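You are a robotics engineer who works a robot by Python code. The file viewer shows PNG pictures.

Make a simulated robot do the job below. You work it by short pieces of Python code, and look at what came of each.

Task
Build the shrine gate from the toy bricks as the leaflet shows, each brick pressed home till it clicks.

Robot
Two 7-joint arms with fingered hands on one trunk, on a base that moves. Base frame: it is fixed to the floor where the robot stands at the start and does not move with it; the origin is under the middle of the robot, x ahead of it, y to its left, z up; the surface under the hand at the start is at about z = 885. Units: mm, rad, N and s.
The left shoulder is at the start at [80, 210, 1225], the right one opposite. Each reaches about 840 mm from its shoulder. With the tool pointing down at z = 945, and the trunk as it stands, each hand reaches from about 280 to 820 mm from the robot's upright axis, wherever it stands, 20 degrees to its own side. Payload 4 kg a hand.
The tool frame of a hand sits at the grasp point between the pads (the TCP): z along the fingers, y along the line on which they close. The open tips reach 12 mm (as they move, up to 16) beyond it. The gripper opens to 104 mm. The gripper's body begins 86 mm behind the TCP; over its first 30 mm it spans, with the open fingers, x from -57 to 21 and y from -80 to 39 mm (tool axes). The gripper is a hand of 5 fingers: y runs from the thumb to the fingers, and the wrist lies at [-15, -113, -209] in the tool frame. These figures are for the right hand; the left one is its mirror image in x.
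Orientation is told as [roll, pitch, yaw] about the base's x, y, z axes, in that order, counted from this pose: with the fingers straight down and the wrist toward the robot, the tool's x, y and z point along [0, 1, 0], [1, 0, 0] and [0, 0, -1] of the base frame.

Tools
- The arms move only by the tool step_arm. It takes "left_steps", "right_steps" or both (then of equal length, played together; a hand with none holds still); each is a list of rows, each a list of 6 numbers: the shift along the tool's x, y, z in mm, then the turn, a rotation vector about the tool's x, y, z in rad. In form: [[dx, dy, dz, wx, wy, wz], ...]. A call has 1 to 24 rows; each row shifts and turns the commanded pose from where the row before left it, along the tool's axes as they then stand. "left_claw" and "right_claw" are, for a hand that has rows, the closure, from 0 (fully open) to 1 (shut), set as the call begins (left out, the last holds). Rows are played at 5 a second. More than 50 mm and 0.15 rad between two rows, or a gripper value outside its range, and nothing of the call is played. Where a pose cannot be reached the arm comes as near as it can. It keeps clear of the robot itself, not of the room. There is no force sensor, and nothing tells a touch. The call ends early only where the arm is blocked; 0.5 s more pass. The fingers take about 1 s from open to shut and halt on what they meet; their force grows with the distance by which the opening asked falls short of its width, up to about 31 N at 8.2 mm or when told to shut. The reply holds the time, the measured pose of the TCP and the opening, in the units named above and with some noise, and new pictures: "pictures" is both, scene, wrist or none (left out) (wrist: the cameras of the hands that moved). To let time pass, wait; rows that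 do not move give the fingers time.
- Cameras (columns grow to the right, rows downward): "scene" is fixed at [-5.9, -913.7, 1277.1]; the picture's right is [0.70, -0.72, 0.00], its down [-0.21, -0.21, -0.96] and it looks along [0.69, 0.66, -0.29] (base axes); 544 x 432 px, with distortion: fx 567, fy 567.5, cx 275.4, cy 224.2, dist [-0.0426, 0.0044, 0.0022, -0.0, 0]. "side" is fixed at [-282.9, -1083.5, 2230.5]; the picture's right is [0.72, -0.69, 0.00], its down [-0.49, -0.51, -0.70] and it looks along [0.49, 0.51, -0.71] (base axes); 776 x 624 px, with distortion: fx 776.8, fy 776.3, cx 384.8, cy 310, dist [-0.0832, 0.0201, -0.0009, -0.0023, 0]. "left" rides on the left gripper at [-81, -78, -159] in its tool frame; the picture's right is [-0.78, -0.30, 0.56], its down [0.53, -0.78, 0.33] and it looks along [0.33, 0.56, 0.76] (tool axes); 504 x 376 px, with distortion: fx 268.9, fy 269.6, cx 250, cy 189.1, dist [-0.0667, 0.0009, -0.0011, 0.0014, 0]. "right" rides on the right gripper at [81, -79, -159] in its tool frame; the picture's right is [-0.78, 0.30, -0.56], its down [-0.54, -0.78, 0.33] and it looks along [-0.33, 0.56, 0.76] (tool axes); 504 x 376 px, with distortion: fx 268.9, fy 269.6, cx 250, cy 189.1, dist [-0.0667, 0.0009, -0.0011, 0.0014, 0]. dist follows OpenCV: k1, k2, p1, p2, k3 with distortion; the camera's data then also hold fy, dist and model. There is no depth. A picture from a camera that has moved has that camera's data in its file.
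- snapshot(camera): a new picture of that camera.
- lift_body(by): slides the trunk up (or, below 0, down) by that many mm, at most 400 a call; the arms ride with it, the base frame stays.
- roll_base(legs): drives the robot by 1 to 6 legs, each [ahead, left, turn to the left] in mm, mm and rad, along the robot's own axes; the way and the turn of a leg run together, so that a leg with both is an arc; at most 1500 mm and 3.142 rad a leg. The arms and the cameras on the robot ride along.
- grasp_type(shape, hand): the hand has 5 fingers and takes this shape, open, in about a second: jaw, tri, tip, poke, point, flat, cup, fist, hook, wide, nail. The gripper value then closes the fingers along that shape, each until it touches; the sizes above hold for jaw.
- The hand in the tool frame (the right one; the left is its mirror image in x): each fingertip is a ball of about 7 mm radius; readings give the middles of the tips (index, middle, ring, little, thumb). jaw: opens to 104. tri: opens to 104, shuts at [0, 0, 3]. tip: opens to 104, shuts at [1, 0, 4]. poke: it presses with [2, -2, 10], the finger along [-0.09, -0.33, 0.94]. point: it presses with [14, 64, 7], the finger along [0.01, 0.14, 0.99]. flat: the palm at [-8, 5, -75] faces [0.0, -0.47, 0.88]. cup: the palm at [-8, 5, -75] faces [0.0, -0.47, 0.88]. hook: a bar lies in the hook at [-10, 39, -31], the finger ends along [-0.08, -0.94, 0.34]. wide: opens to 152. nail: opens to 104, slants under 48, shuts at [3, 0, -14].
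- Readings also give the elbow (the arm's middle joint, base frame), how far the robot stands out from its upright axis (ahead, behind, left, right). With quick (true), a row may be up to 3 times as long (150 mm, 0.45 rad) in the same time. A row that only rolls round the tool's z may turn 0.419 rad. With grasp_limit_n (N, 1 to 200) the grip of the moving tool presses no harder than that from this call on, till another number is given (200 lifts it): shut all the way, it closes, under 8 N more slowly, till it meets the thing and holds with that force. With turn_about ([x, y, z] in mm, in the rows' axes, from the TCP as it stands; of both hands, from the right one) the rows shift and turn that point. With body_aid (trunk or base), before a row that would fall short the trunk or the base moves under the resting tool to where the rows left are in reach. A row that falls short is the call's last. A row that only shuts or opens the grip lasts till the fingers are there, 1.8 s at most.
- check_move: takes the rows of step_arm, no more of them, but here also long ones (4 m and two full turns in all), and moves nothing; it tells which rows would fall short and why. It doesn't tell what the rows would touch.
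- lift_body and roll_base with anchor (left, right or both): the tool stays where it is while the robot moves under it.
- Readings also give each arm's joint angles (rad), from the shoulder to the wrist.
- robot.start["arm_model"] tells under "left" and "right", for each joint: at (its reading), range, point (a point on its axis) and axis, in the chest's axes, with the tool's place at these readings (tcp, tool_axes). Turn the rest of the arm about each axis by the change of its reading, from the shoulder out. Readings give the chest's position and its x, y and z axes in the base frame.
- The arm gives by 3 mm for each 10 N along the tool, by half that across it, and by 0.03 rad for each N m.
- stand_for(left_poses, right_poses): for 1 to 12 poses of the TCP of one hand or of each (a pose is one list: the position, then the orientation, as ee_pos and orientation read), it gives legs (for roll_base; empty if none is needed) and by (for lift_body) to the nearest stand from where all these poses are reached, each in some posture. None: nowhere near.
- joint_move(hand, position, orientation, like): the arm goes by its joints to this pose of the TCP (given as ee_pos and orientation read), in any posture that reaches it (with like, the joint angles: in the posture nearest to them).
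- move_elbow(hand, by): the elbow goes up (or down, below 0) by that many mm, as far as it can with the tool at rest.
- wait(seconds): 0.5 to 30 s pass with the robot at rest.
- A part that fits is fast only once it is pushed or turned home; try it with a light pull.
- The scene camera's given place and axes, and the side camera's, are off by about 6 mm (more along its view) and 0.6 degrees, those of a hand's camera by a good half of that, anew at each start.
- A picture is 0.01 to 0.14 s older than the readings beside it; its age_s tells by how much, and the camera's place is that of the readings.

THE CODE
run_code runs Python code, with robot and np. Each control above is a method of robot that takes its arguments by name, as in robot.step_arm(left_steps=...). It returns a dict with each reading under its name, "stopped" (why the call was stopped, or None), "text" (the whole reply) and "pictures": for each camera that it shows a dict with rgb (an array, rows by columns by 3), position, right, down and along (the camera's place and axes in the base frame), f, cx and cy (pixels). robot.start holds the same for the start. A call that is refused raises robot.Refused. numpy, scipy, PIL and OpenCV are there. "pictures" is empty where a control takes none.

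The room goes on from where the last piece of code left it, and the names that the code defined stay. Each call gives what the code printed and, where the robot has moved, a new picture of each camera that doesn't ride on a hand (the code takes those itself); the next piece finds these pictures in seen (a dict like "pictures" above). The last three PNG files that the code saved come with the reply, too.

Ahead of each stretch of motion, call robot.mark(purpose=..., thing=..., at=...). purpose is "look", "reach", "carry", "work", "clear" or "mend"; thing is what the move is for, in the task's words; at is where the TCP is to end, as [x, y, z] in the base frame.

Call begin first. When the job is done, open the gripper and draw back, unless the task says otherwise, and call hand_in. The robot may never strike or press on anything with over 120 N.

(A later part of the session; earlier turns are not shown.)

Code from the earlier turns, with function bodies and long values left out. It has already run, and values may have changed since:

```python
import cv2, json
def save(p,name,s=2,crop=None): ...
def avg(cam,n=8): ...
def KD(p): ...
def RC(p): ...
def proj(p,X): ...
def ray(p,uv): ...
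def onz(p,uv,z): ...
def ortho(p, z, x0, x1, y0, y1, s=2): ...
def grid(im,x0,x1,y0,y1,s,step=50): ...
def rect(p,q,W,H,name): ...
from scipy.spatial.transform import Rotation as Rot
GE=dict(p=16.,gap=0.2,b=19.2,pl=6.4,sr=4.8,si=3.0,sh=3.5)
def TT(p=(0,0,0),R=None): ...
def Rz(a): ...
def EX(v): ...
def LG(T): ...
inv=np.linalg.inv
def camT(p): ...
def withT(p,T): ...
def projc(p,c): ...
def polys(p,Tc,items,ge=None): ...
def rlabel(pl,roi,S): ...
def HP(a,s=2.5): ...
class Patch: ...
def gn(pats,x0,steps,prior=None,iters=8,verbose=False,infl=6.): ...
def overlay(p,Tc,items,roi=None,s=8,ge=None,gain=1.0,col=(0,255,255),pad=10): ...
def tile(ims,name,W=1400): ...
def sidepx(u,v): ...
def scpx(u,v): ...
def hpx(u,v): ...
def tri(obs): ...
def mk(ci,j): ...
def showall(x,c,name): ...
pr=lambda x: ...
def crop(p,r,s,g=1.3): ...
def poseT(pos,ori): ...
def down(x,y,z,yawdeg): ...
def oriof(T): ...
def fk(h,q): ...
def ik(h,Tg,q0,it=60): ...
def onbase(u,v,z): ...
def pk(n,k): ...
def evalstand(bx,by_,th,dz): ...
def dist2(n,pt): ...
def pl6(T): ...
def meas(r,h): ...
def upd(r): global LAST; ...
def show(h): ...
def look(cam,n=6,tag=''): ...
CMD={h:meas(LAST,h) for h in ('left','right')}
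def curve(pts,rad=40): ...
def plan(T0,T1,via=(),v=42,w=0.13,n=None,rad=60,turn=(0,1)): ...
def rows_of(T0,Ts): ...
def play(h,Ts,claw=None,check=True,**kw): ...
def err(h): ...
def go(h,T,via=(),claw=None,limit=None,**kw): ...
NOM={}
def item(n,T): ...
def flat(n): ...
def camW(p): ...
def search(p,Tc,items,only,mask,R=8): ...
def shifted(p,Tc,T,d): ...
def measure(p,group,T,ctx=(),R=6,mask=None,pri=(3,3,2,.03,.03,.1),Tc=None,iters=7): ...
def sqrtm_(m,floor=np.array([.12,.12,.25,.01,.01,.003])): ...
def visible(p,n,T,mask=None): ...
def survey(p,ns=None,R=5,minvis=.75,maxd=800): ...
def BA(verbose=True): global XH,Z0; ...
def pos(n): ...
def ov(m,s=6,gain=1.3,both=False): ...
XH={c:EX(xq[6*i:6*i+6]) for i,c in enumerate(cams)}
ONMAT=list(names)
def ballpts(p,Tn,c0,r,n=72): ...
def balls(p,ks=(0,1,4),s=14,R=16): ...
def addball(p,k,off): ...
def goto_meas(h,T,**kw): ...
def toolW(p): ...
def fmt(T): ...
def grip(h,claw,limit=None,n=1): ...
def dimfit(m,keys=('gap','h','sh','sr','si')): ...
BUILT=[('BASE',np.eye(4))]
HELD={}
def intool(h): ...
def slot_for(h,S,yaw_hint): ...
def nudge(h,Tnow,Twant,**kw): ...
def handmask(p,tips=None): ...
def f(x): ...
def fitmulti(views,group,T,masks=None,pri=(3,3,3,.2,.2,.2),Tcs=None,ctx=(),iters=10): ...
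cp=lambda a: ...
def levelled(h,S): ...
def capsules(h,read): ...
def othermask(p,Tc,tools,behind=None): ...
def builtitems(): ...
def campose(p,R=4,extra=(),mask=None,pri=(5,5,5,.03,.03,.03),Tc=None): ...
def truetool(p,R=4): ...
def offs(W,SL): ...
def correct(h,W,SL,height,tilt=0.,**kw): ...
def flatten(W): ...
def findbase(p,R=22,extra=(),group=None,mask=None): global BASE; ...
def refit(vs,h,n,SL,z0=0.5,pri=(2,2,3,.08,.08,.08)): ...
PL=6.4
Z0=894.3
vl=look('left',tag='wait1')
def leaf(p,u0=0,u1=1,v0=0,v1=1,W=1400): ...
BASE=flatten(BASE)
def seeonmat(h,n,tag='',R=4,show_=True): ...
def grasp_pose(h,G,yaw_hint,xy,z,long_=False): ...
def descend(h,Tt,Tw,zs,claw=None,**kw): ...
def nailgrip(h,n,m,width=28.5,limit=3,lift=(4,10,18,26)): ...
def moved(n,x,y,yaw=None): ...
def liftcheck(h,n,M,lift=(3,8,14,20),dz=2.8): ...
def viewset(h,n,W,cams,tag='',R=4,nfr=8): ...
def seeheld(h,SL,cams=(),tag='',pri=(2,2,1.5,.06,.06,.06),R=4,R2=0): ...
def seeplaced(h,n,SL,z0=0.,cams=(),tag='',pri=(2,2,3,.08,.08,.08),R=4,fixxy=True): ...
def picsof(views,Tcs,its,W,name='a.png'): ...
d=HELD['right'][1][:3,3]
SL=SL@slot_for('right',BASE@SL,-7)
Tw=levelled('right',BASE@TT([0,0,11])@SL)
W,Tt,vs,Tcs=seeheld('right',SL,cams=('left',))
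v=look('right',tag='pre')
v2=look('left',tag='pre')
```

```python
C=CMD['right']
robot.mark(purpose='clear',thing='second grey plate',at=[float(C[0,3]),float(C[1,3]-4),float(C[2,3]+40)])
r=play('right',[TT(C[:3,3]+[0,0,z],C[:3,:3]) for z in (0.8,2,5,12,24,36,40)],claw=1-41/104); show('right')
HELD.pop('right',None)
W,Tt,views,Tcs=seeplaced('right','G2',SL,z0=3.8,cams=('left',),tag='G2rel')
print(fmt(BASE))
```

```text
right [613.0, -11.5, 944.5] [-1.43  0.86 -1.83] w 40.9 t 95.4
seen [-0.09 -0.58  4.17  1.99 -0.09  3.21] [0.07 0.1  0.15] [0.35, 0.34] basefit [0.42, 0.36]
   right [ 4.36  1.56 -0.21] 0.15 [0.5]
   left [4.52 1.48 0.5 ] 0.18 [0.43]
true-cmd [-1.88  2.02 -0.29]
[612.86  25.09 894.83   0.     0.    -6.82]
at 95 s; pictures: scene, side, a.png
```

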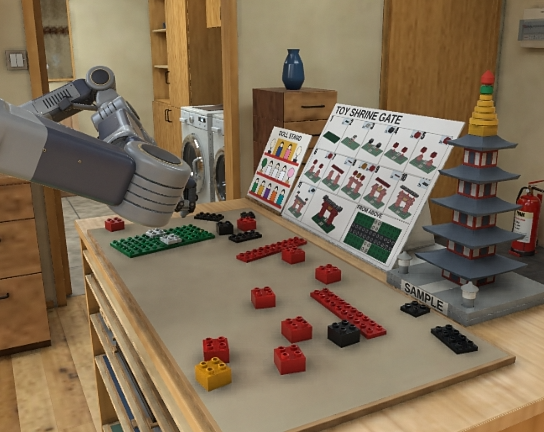

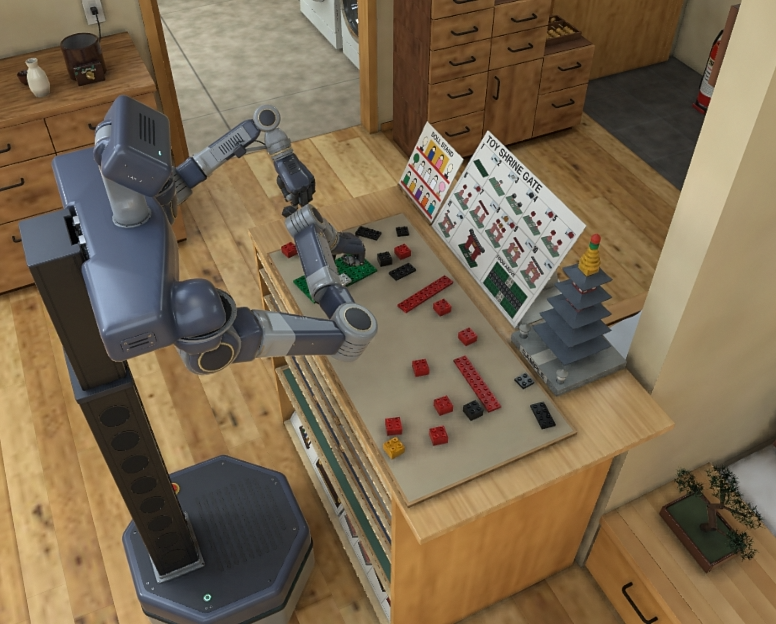

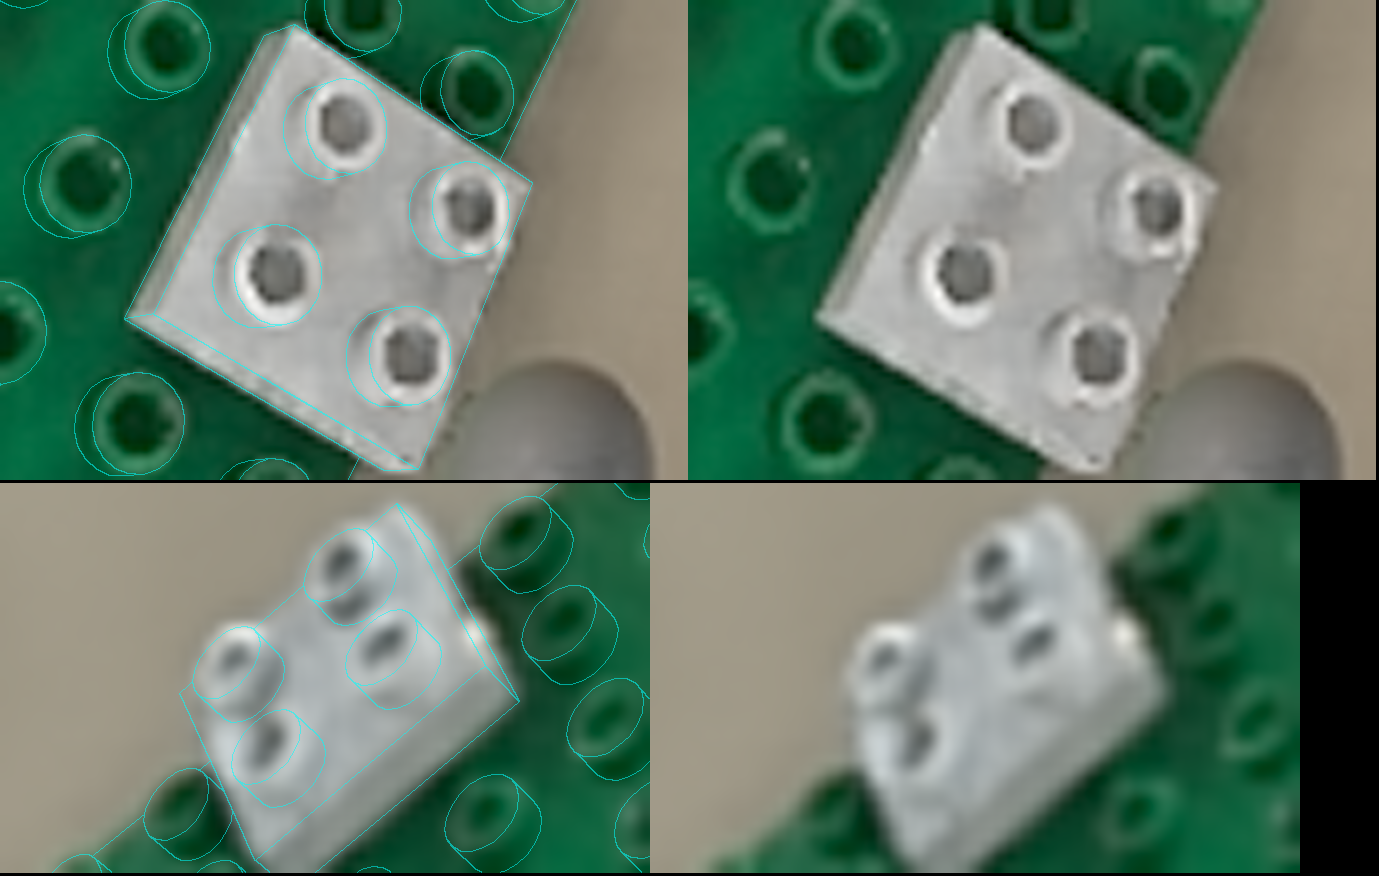

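```python
G2W=W.copy()
robot.mark(purpose='reach',thing='second grey plate',at=[float(W[0,3]),float(W[1,3]),float(W[2,3]+24)])
r=upd(robot.grasp_type(shape='poke',hand='right')); print(r['right_fingertips'])
def pokepose(h,p,yaw,tilt=18.):
    """tool pose with the index ball's centre at p, the finger about upright"""
    s=1 if h=='right' else -1
    R=down(0,0,0,yaw)[:3,:3]@Rot.from_euler('x',tilt,degrees=True).as_matrix()
    return TT(np.array(p)-R@np.array([-1.2*s,0.2,3.3])*[1,1,1],R)
T=pokepose('right',[0,0,0],-2); print(T[:3,:3]@[-.09,-.33,.94])
T=pokepose('right',[0,0,0],-2,-18); print(T[:3,:3]@[-.09,-.33,.94])
```

```text
[[1.8, 4.4, 4.0], [-8.7, -4.3, -42.7], [-25.7, -6.0, -51.1], [-37.9, -8.9, -56.2], [12.4, 0.9, -37.6]]
[-0.60709744 -0.06885455 -0.79201752]
[-0.02649939 -0.08912948 -0.99596873]
at 97 s; pictures: scene, side
```

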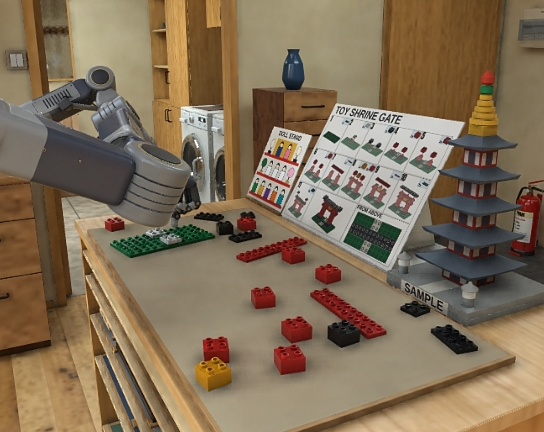

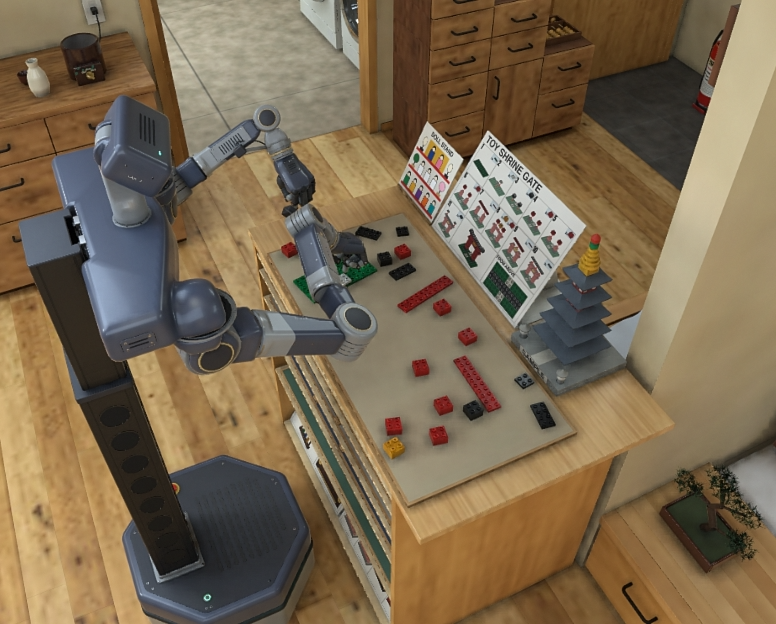

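```python
def pokepose(h,p,yaw,tilt=-18.):
    s=1 if h=='right' else -1
    R=down(0,0,0,yaw)[:3,:3]@Rot.from_euler('x',tilt,degrees=True).as_matrix()
    return TT(np.array(p)-R@np.array([-1.2*s,0.2,3.3]),R)
S=BASE@TT([0,-32,PL]); top=S[2,3]+PL
T=pokepose('right',[S[0,3]+1.0,S[1,3]-1.0,top+4.2+8.3+7],-5)
print(robot.check_move(right_steps=rows_of(CMD['right'],plan(CMD['right'],T)))['text'][:200])
r=go('right',T,v=20,w=.1); print(r['right_fingertips'],r['right_elbow'] if 'right_elbow' in r else '')
W,Tt,views,Tcs=seeplaced('right','G2',SL,z0=4.2,cams=('left',),tag='G2poke')
tip=Tt@np.r_[r['right_fingertips'][0],1]; print('tip rel slot',(inv(S)@tip).round(2))
```

```text
every row is in reach
right fingertips at the last pose, as now bent (base frame): [[612.0, -4.0, 928.0], [589.0, -13.0, 970.0], [583.0, -28.0, 977.0], [578.0, -41.0, 981.0], [597.0, 8.0, 967.0]]
right [607.8, -4.9, 930.0] [ -0.11 -18.05  -4.81] w 0.0 t 98.7
  meas-cmd [-1.15  1.49 -0.2  -0.11 -0.04  0.15]
[[2.2, 0.9, 3.5], [-9.0, -3.9, -46.7], [-25.1, -7.0, -55.2], [-38.3, -8.6, -61.8], [5.9, -3.2, -40.9]] [366.9, -297.1, 1078.7]
seen [-0.19 -0.61  4.46  1.36  1.37  2.77] [0.14 0.13 0.18] [0.5, 0.33] basefit [0.46, 0.36]
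   right [ 4.37 -0.29  0.84] 0.19 [0.64]
   left [ 4.65  0.79 -0.59] 0.2 [0.39]
true-cmd [-1.97  2.66  0.42]
tip rel slot [-0.55  4.94 26.33  1.  ]
at 99 s; pictures: scene, side, a.png
```

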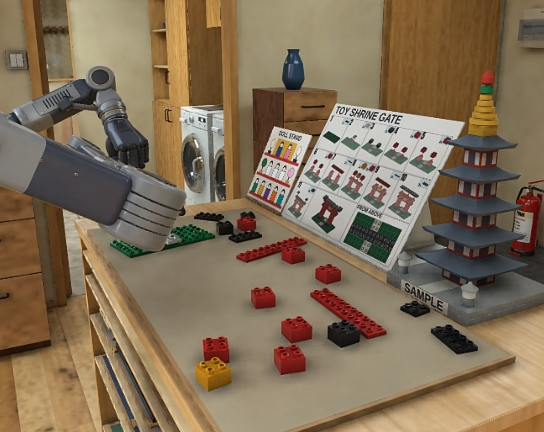

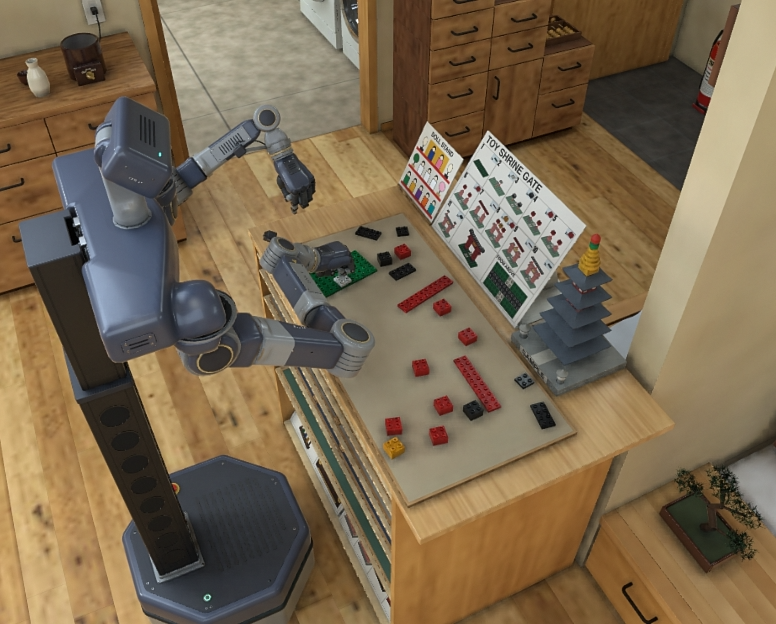

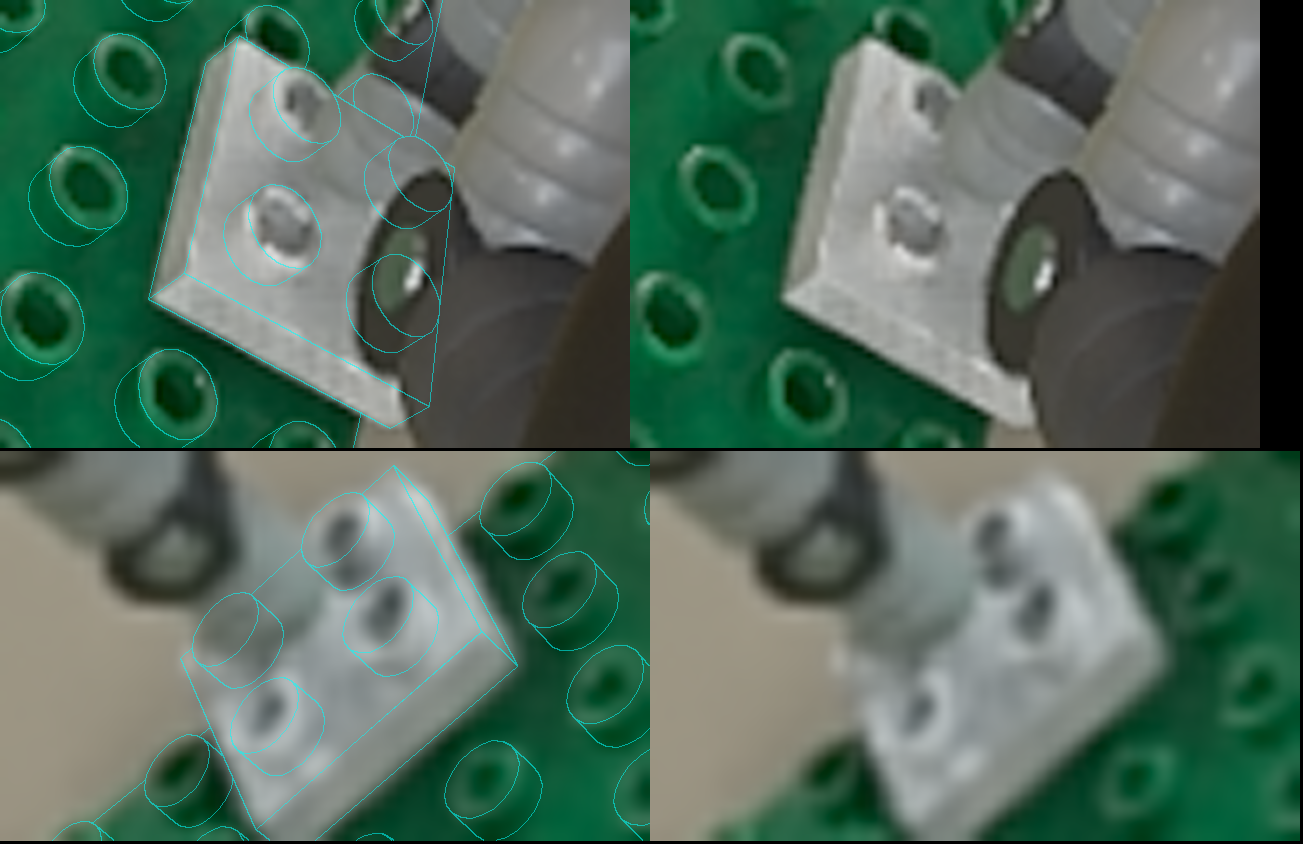

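```python
def pokepose(h,p,yaw,tilt=-18.):
    s=1 if h=='right' else -1
    R=down(0,0,0,yaw)[:3,:3]@Rot.from_euler('x',tilt,degrees=True).as_matrix()
    return TT(np.array(p)-R@np.array([1.5*s,0.4,3.3]),R)
def showtips(views,Tcs,pts,rad=7.,half=22,s=12,name='a.png'):
    ims=[]
    for v,Tc in zip(views,Tcs):
        q=[(inv(Tc)@np.r_[p[:3],1])[:3] for p in pts]; c=[projc(v,a) for a in q]; m=np.mean(c,0).astype(int)
        k=int(half*200/q[0][2]); r=[max(m[0]-k,0),max(m[1]-k,0),m[0]+k,m[1]+k]; ss=int(s*q[0][2]/200)
        im=crop(v,r,ss).copy()
        for a,b in zip(q,c):
            u=np.cross(a,[0,1,0]); u/=np.linalg.norm(u); w=np.cross(a,u); w/=np.linalg.norm(w)
            P=np.array([projc(v,a+rad*(np.cos(t)*u+np.sin(t)*w)) for t in np.linspace(0,6.283,40)])
            cv2.polylines(im,[((P-r[:2]+.5)*ss).astype(np.int32)],True,(255,0,255),1,cv2.LINE_AA)
        ims.append(im)
    tile(ims,name)
rr=robot.snapshot(camera='right'); print(rr['right_fingertips'][0] if 'right_fingertips' in rr else list(rr))
showtips(views,Tcs,[tip])
```

```text
['stopped', 'text', 'taken', 'pictures']
at 99 s; pictures: a.png
```

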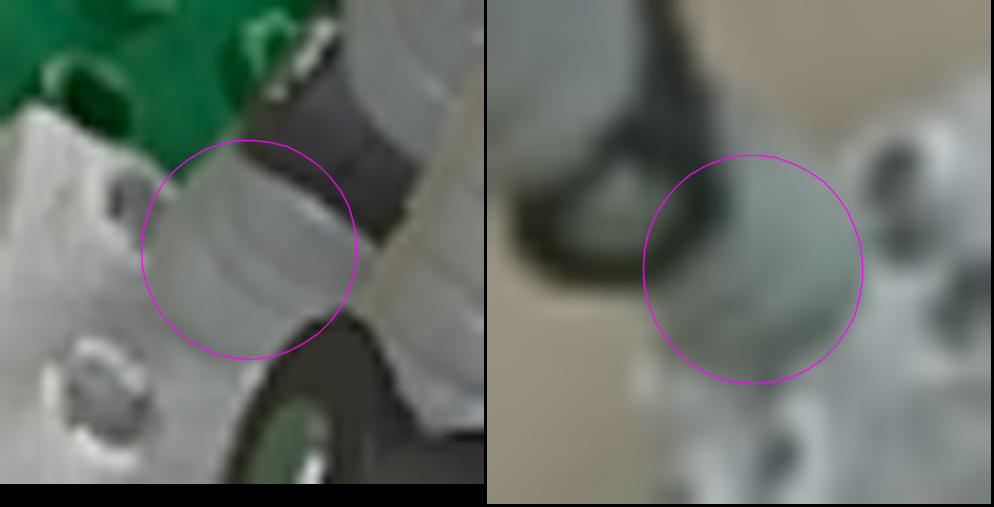

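```python
C=CMD['right']; d=S[:3,:3]@np.array([0.55,-5.1,0]); 
robot.mark(purpose='work',thing='press the second grey plate home',at=[float(x) for x in C[:3,3]+d+[0,0,-22]])
P0=TT(C[:3,3]+d,C[:3,:3])
r=play('right',[TT(P0[:3,3]+[0,0,z],P0[:3,:3]) for z in (-1,-4,-7,-9.5,-12)]); show('right'); print(r['right_fingertips'][0],err('right'))
W,Tt,views,Tcs=seeplaced('right','G2',SL,z0=3,cams=('left',),tag='G2p1')
tip=Tt@np.r_[r['right_fingertips'][0],1]; S=BASE@TT([0,-32,PL]); print('tip rel slot',(inv(S)@tip).round(2),fmt(BASE))
```

```text
right [607.9, -11.1, 919.3] [ -0.17 -18.11  -4.76] w 0.0 t 100.3
[2.2, 0.9, 3.5] [-0.99  0.42  1.1  -0.17 -0.09  0.19]
seen [ 0.03 -0.08  3.66  0.26  2.   -0.33] [0.17 0.13 0.19] [0.5, 0.39] basefit [0.49, 0.37]
   right [3.76 0.44 1.75] 0.11 [0.5]
   left [ 3.98 -0.58  0.62] 0.28 [0.4]
true-cmd [-2.01  2.03  1.63]
tip rel slot [ 0.04 -0.79 15.54  1.  ] [612.86  25.09 894.83   0.     0.    -6.82]
at 100 s; pictures: scene, side, a.png
```

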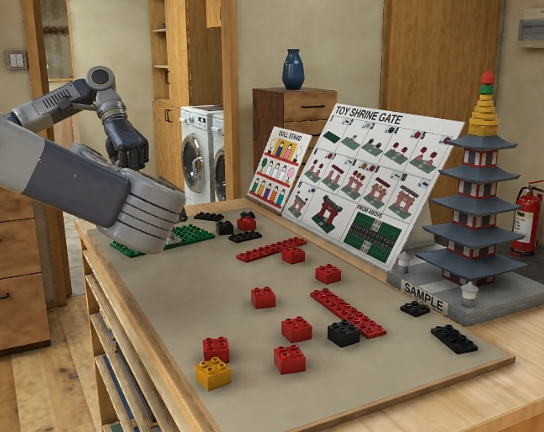

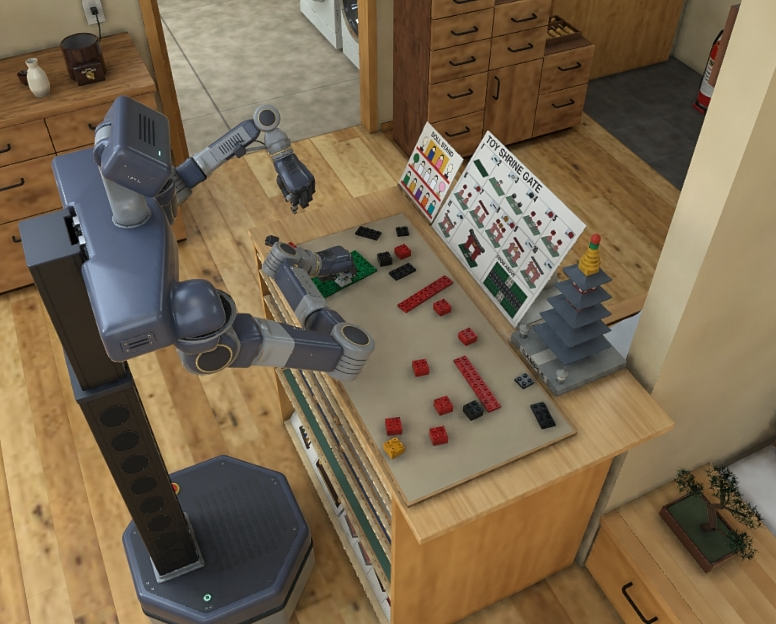

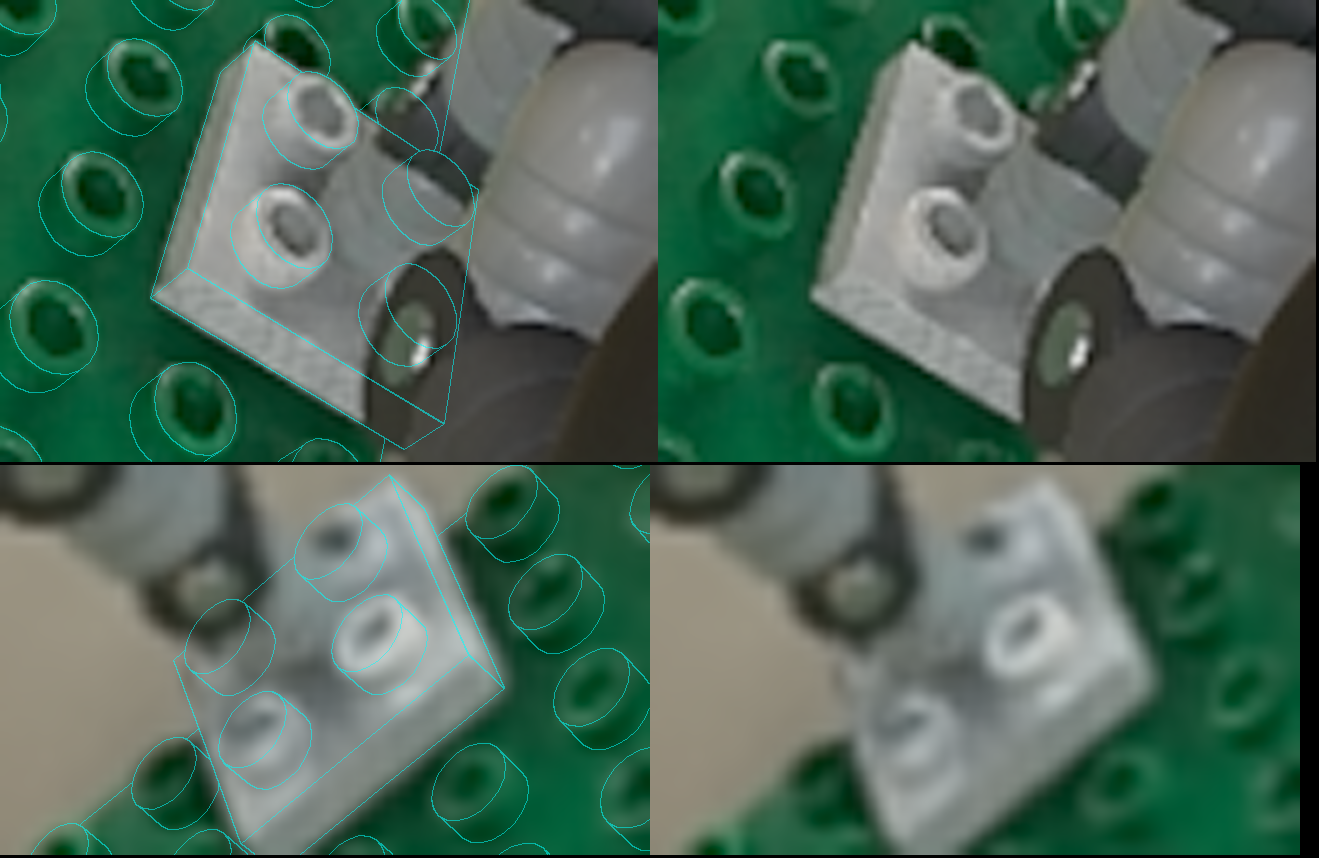

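```python
C=CMD['right']
r=play('right',[TT(C[:3,3]+[0,0,z],C[:3,:3]) for z in (-3,-6.5,-10,-13,-15)]); show('right'); print(r['right_fingertips'][0],err('right'))
W,Tt,views,Tcs=seeplaced('right','G2',SL,z0=1,cams=('left',),tag='G2p2')
tip=Tt@np.r_[r['right_fingertips'][0],1]; S=BASE@TT([0,-32,PL]); print('tip rel slot',(inv(S)@tip).round(2),fmt(BASE))
```

```text
right [607.1, -9.6, 912.6] [  0.17 -18.74  -4.93] w 0.0 t 101.5
[2.2, 0.9, 3.5] [-1.79  1.92  9.4   0.1  -0.75  0.13]
seen [ 0.04 -0.13  0.11 -0.36  0.81 -0.41] [0.19 0.22 0.27] [0.67, 0.39] basefit [0.48, 0.37]
   right [ 0.31 -0.1   0.47] 0.19 [0.67]
   left [ 0.15 -0.24 -0.05] 0.27 [0.39]
true-cmd [-1.67  2.87 10.87]
tip rel slot [0.31 0.1  9.82 1.  ] [612.86  25.09 894.83   0.     0.    -6.82]
at 102 s; pictures: scene, side, a.png
```

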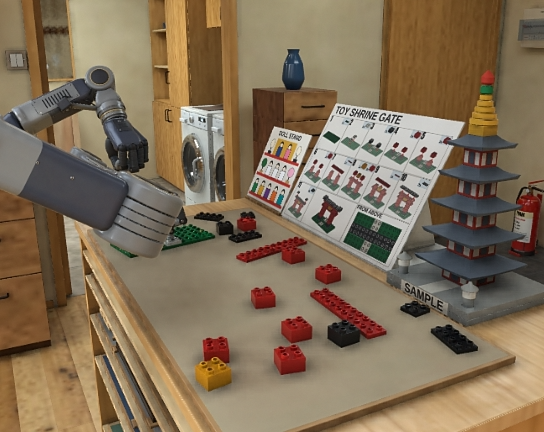

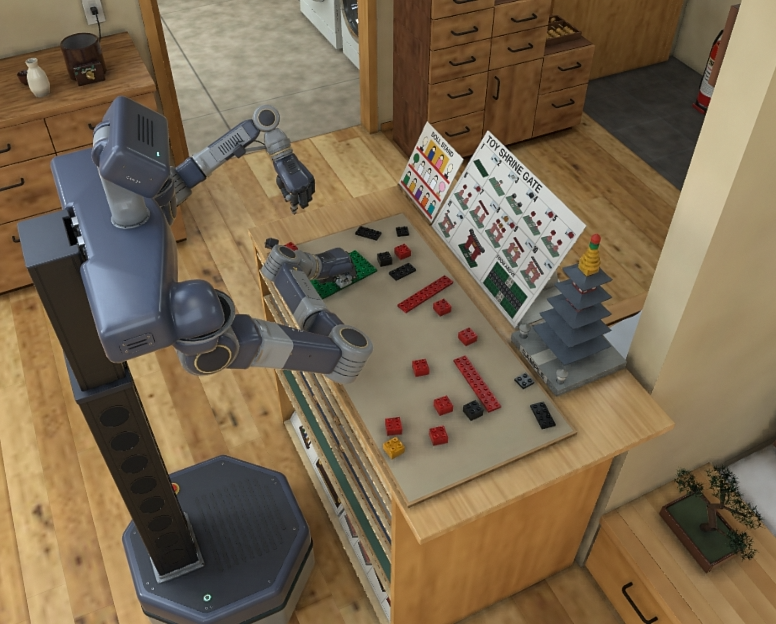

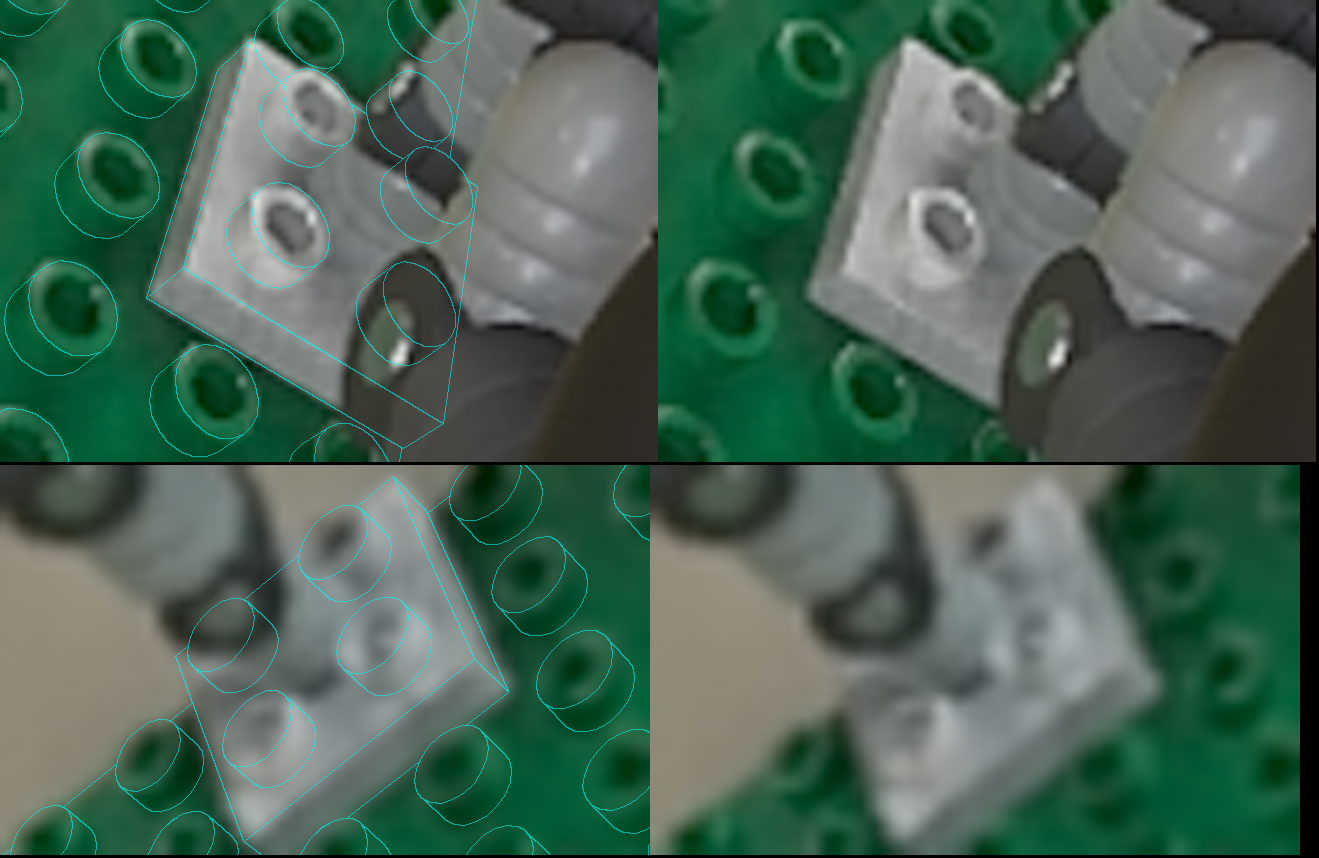

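```python
C=CMD['right']
r=play('right',[TT(C[:3,3]+[0,0,z],C[:3,:3]) for z in (-2,-3,0,5,10,15,21)],check=False)
T1=down(606,-50,975,10)
robot.mark(purpose='clear',thing='second grey plate',at=[606,-50,975])
C=CMD['right']; r=go('right',T1,via=[C[:3,3]+[0,0,30]],rad=25,w=.12)
r=upd(robot.grasp_type(shape='tri',hand='right')); print(r['right_fingertips'],r['right_grip_width'])
vl=look('left',tag='G2done'); m=findbase(vl,R=8)
W,Tt,views,Tcs=seeplaced('right','G2',SL,z0=0,cams=('left',),tag='G2done')
```

```text
right [605.1, -48.1, 976.2] [ 0.06  0.11 10.2 ] w 0.0 t 104.9
  meas-cmd [-0.9   1.9   1.2   0.04  0.12  0.2 ]
[[8.0, 54.6, 4.1], [-8.9, 52.6, 3.5], [-25.1, -7.0, -55.2], [-37.0, -8.4, -61.5], [-0.2, -54.8, 3.1]] 95.3
BASE [612.27  23.47 896.16   0.05  -0.04  -6.98] 0.39
seen [ 0.17  0.02  0.21 -0.37 -0.61  0.14] [0.07 0.08 0.13] [0.3, 0.36] basefit [0.47, 0.36]
   right [ 0.58 -0.66 -0.57] 0.1 [0.3]
   left [ 0.24 -0.56 -0.3 ] 0.17 [0.36]
true-cmd [-2.2   1.36  1.83]
at 106 s; pictures: scene, side, a.png
```

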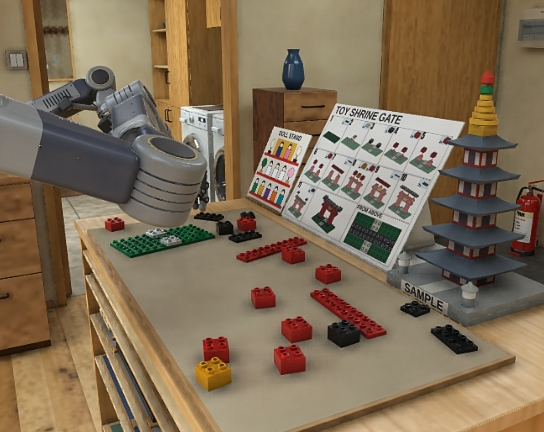

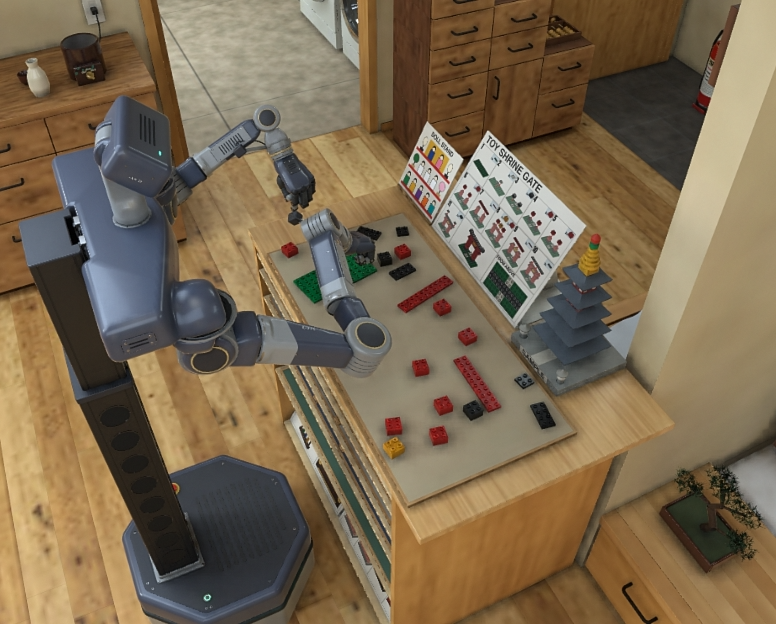

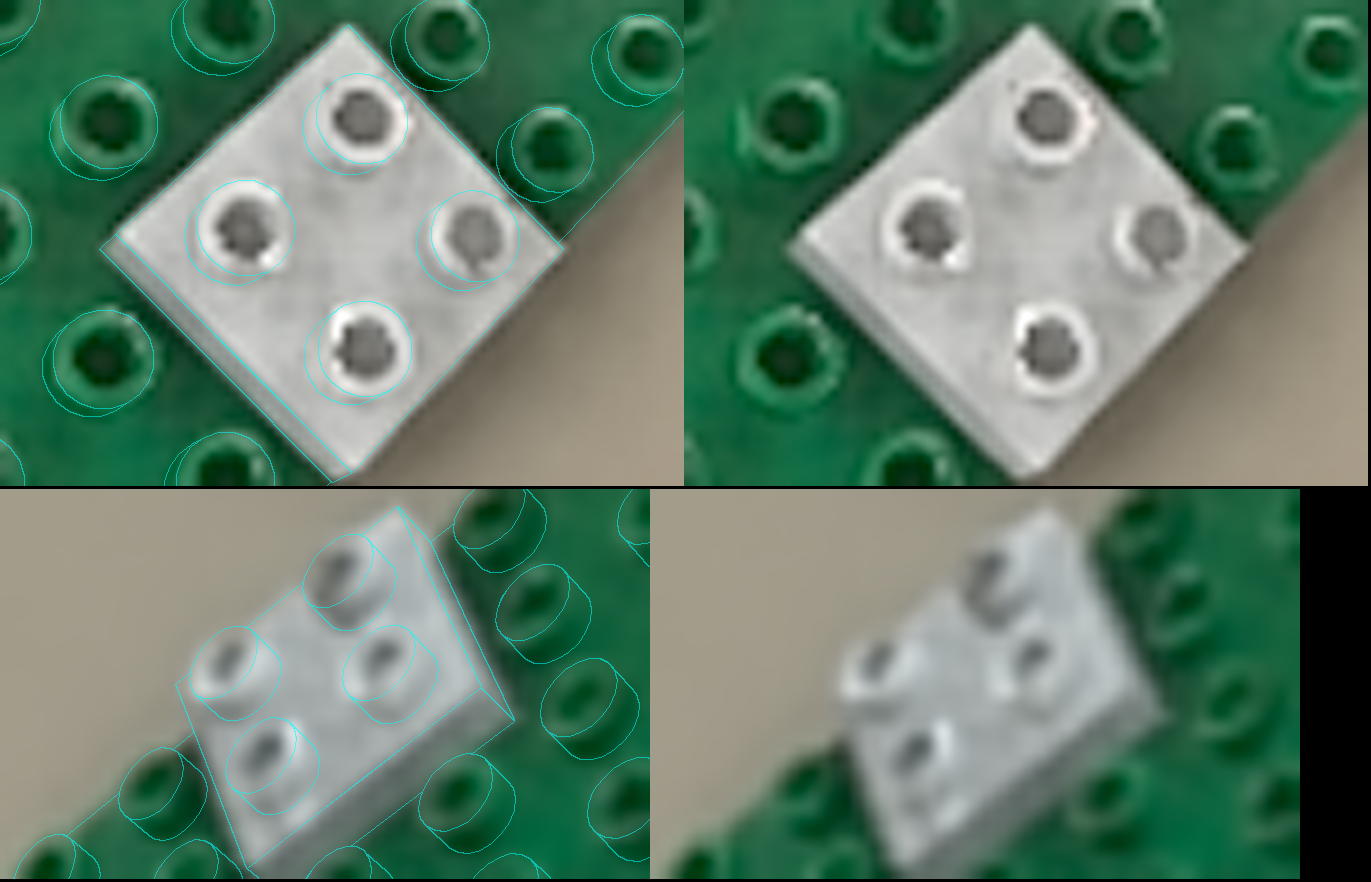

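```python
BUILT.append(('G2',TT([0,-32,PL]))); print([n for n,_ in BUILT],ONMAT,Z0)
G=flat('B2'); print(fmt(G))
for yh in (75,-15,-105):
    T=grasp_pose('right',G,yh,(0,0),Z0+52)
    Ts=plan(CMD['right'],T,via=[[560,-420,975]])
    print(yh,len(Ts),robot.check_move(right_steps=rows_of(CMD['right'],Ts))['text'][:600])
print(inv(G)@flat('L2'),inv(G)@flat('R6'))
```

```text
['BASE', 'G1', 'G2'] ['R1', 'R2', 'R3', 'R4', 'R5', 'R6', 'R7', 'R8', 'Y', 'B1', 'B2', 'L1', 'L2', 'K4a', 'K4b', 'K4c', 'K2a', 'K2b'] 894.8250449541978
[ 541.71 -498.82  894.83    0.      0.    -14.37]
75 13 every row is in reach
right fingertips at the last pose, as now bent (base frame): [[546.0, -439.0, 944.0], [563.0, -444.0, 943.0], [563.0, -511.0, 1002.0], [573.0, -514.0, 1009.0], [526.0, -555.0, 945.0]]
-15 13 every row is in reach
right fingertips at the last pose, as now bent (base frame): [[599.0, -503.0, 945.0], [594.0, -521.0, 944.0], [527.0, -520.0, 1002.0], [524.0, -531.0, 1009.0], [483.0, -483.0, 945.0]]
-105 18 every row is in reach
right fingertips at the last pose, as now bent (base frame): [[535.0, -556.0, 945.0], [517.0, -552.0, 944.0], [518.0, -485.0, 1003.0], [508.0, -481.0, 1010.0], [555.0, -441.0, 946.0]]
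[[ 0.0899421  -0.995947    0.         51.91868485]
 [ 0.995947    0.0899421   0.         62.28742646]
 [ 0.          0.          1.          0.        ]
 [ 0.          0.          0.          1.        ]] [[  0.99382993   0.1109147    0.         -48.51785662]
 [ -0.1109147    0.99382993   0.          42.73412619]
 [  0.           0.           1.           0.        ]
 [  0.           0.           0.           1.        ]]
at 106 s; pictures: scene, side
```

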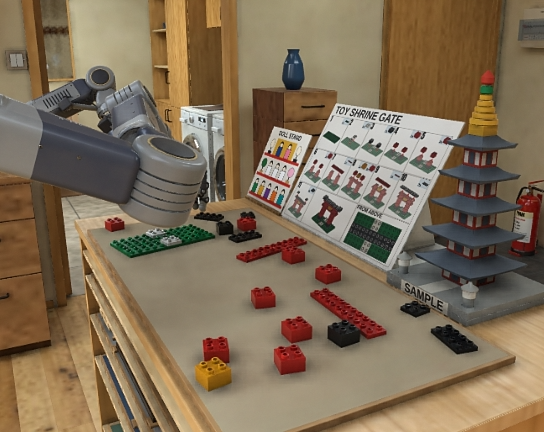

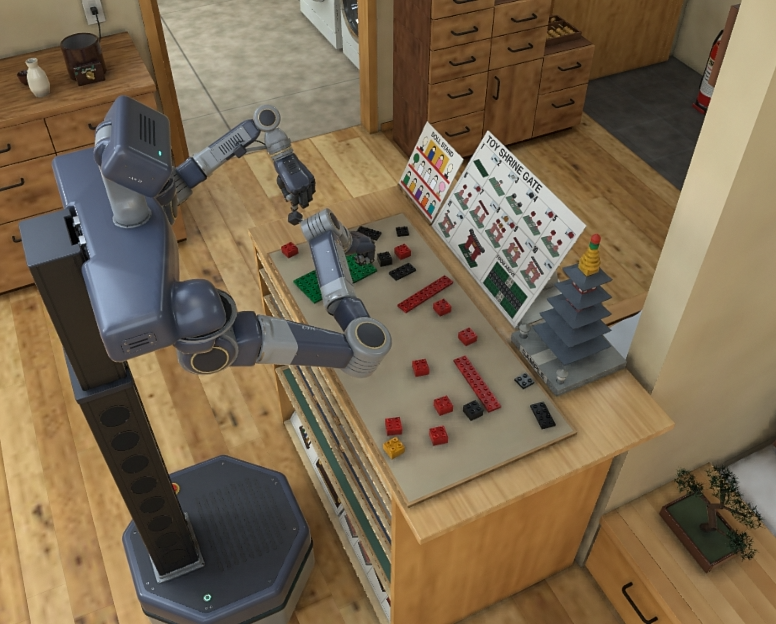

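```python
ZG=Z0+18.3
T=grasp_pose('right',G,75,(0,0),Z0+50)
robot.mark(purpose='reach',thing='black brick',at=[float(T[0,3]),float(T[1,3]),ZG])
r=go('right',T,via=[[555,-440,975]],claw=1-46/102,limit=200,rad=80); print(r['right_fingertips'],r['right_elbow'])
v,Tt,m=seeonmat('right','B2',tag='preB2')
tile([ov(m,8,both=True),crop(v,[0,0,504,376],2)],'a.png')
```

```text
right [540.9, -500.6, 944.8] [-0.06  0.06 75.75] w 46.4 t 109.9
  meas-cmd [-0.81 -1.78 -0.03 -0.07 -0.04  0.12]
[[8.3, 30.4, 4.3], [-8.8, 30.2, 3.9], [-25.1, -7.0, -55.2], [-37.0, -8.4, -61.5], [0.7, -31.3, 3.3]] [261.5, -465.0, 1152.3]
B2 [ 541.56 -498.93  894.79   -0.01   -0.02  -14.07] 0.48 in tool [  -1.68    1.18   51.54 -179.98   -0.1   179.95] true-cmd [-2.16 -0.79  1.5 ] [('R5', 3.4), ('R6', 1.0), ('R7', 1.3), ('R8', 0.8), ('B2', 0.9)]
at 110 s; pictures: scene, side, a.png
```

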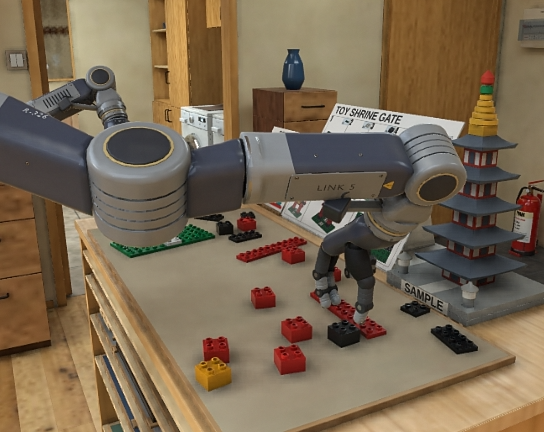

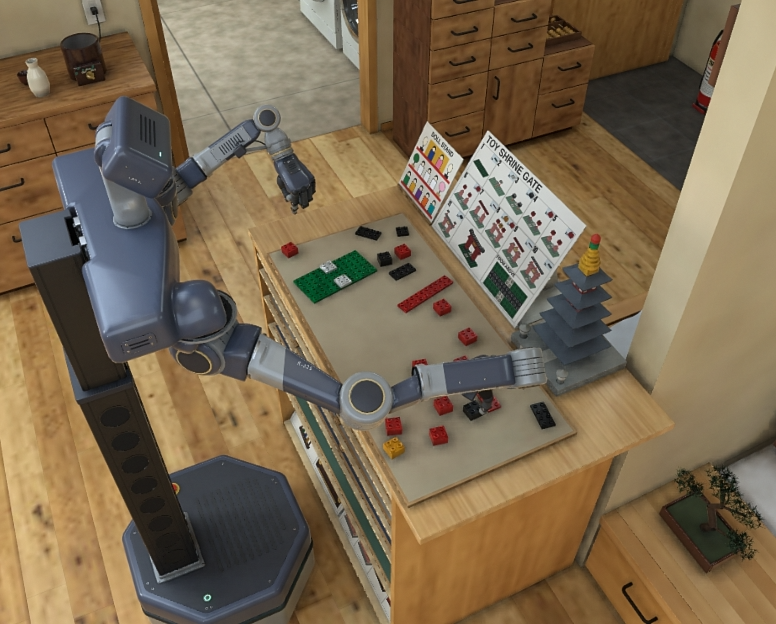

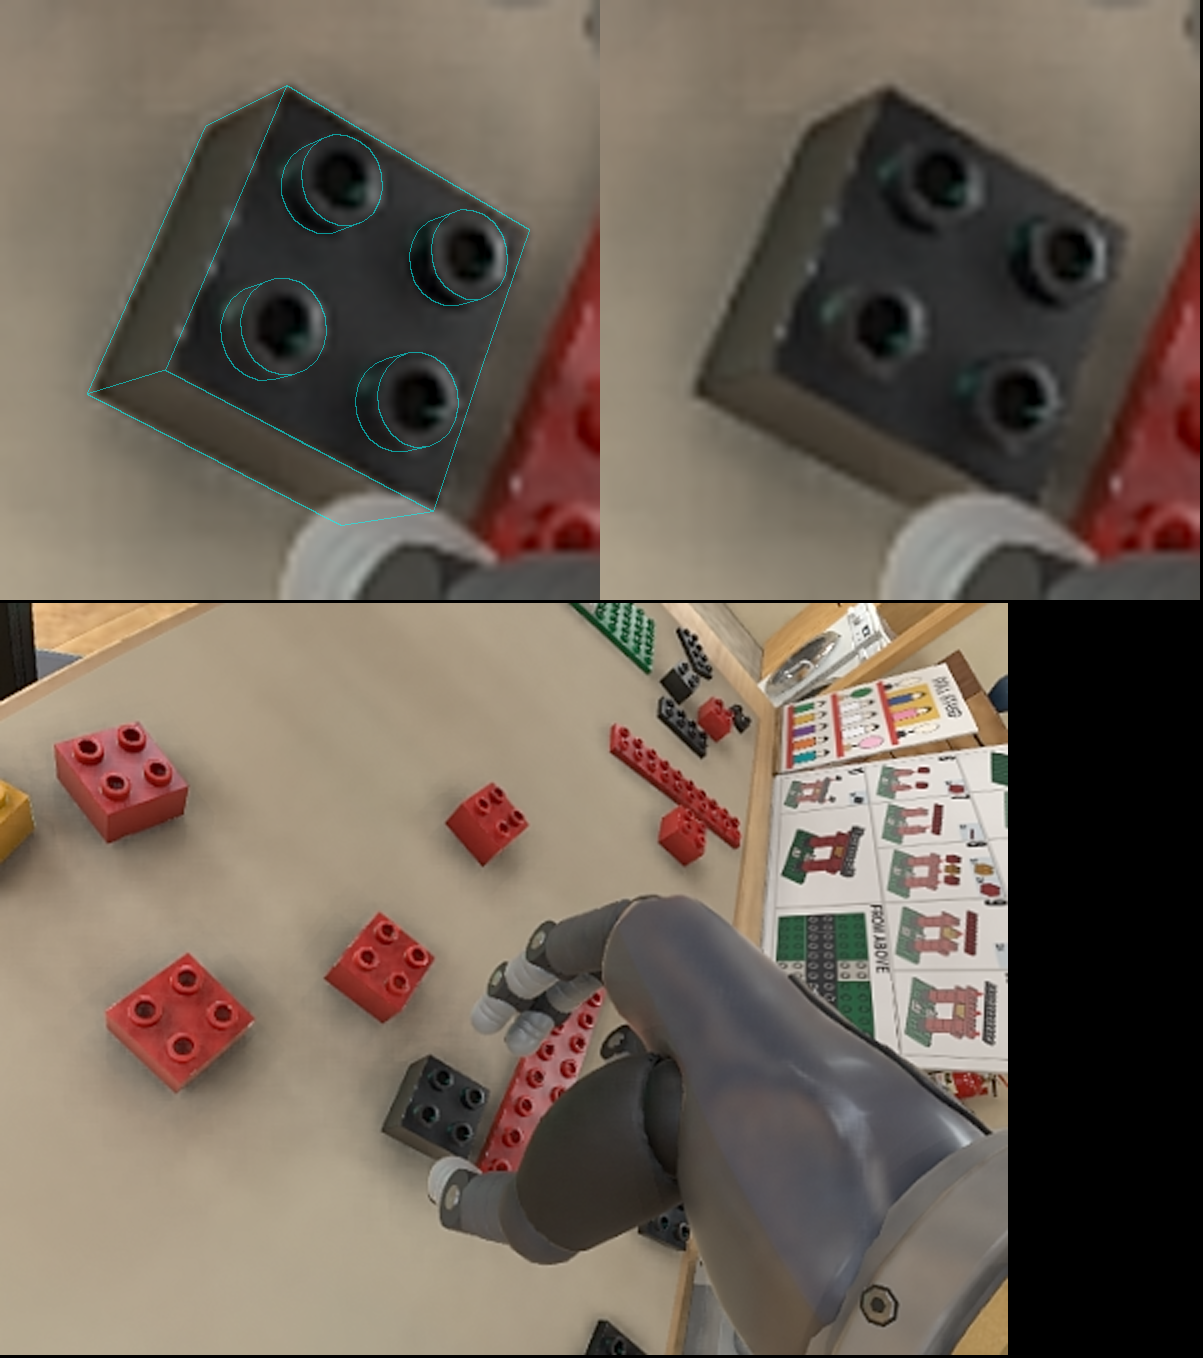

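```python
BASE=flatten(BASE)
Tw=grasp_pose('right',m['W'],75,(0,-0.4),m['W'][2,3]+18.3)
r=descend('right',Tt,Tw,(24,12,4,0))
r=grip('right',1.0,n=1)
def seegrip(h,n,G,tag='',R=5):
    v=look(h,tag='grip'+n); Tt=toolW(v)
    mm=measure(v,[item(n,np.eye(4))],G,R=R,pri=(2,2,1.5,.05,.05,.06),iters=12); print('held',fmt(inv(Tt)@mm['W']),round(mm['rms'],2),mm['sd'][:3].round(2),'moved',fmt(inv(G)@mm['W']))
    HELD[h]=[n,mm['M']]; return v,Tt,mm
v,Tt,mm=seegrip('right','B2',m['W'])
s=look('scene',10); c=projc(s,(inv(camW(s))@mm['W'])[:3,3]).astype(int)
tile([ov(mm,8,both=True),crop(s,[c[0]-40,c[1]-45,c[0]+40,c[1]+20],9)],'a.png')
```

```text
right [542.3, -497.5, 911.7] [ 0.06 -0.06 75.63] w 46.4 t 111.1
right [543.2, -495.8, 915.2] [-0.11 -0.06 75.75] w 20.9 t 112.4
  tips [[7.9, 16.0, 5.3], [-9.0, 16.7, 5.5]] [0.0, -22.6, 2.4] err [-0.62  1.95  3.61 -0.03 -0.23  0.06]
held [ -0.5   -2.85  21.21 179.85   0.37 179.44] 0.55 [0.19 0.22 0.41] moved [ 1.48  1.07 -0.08 -0.1  -0.51  0.47]
at 112 s; pictures: scene, side, a.png
```

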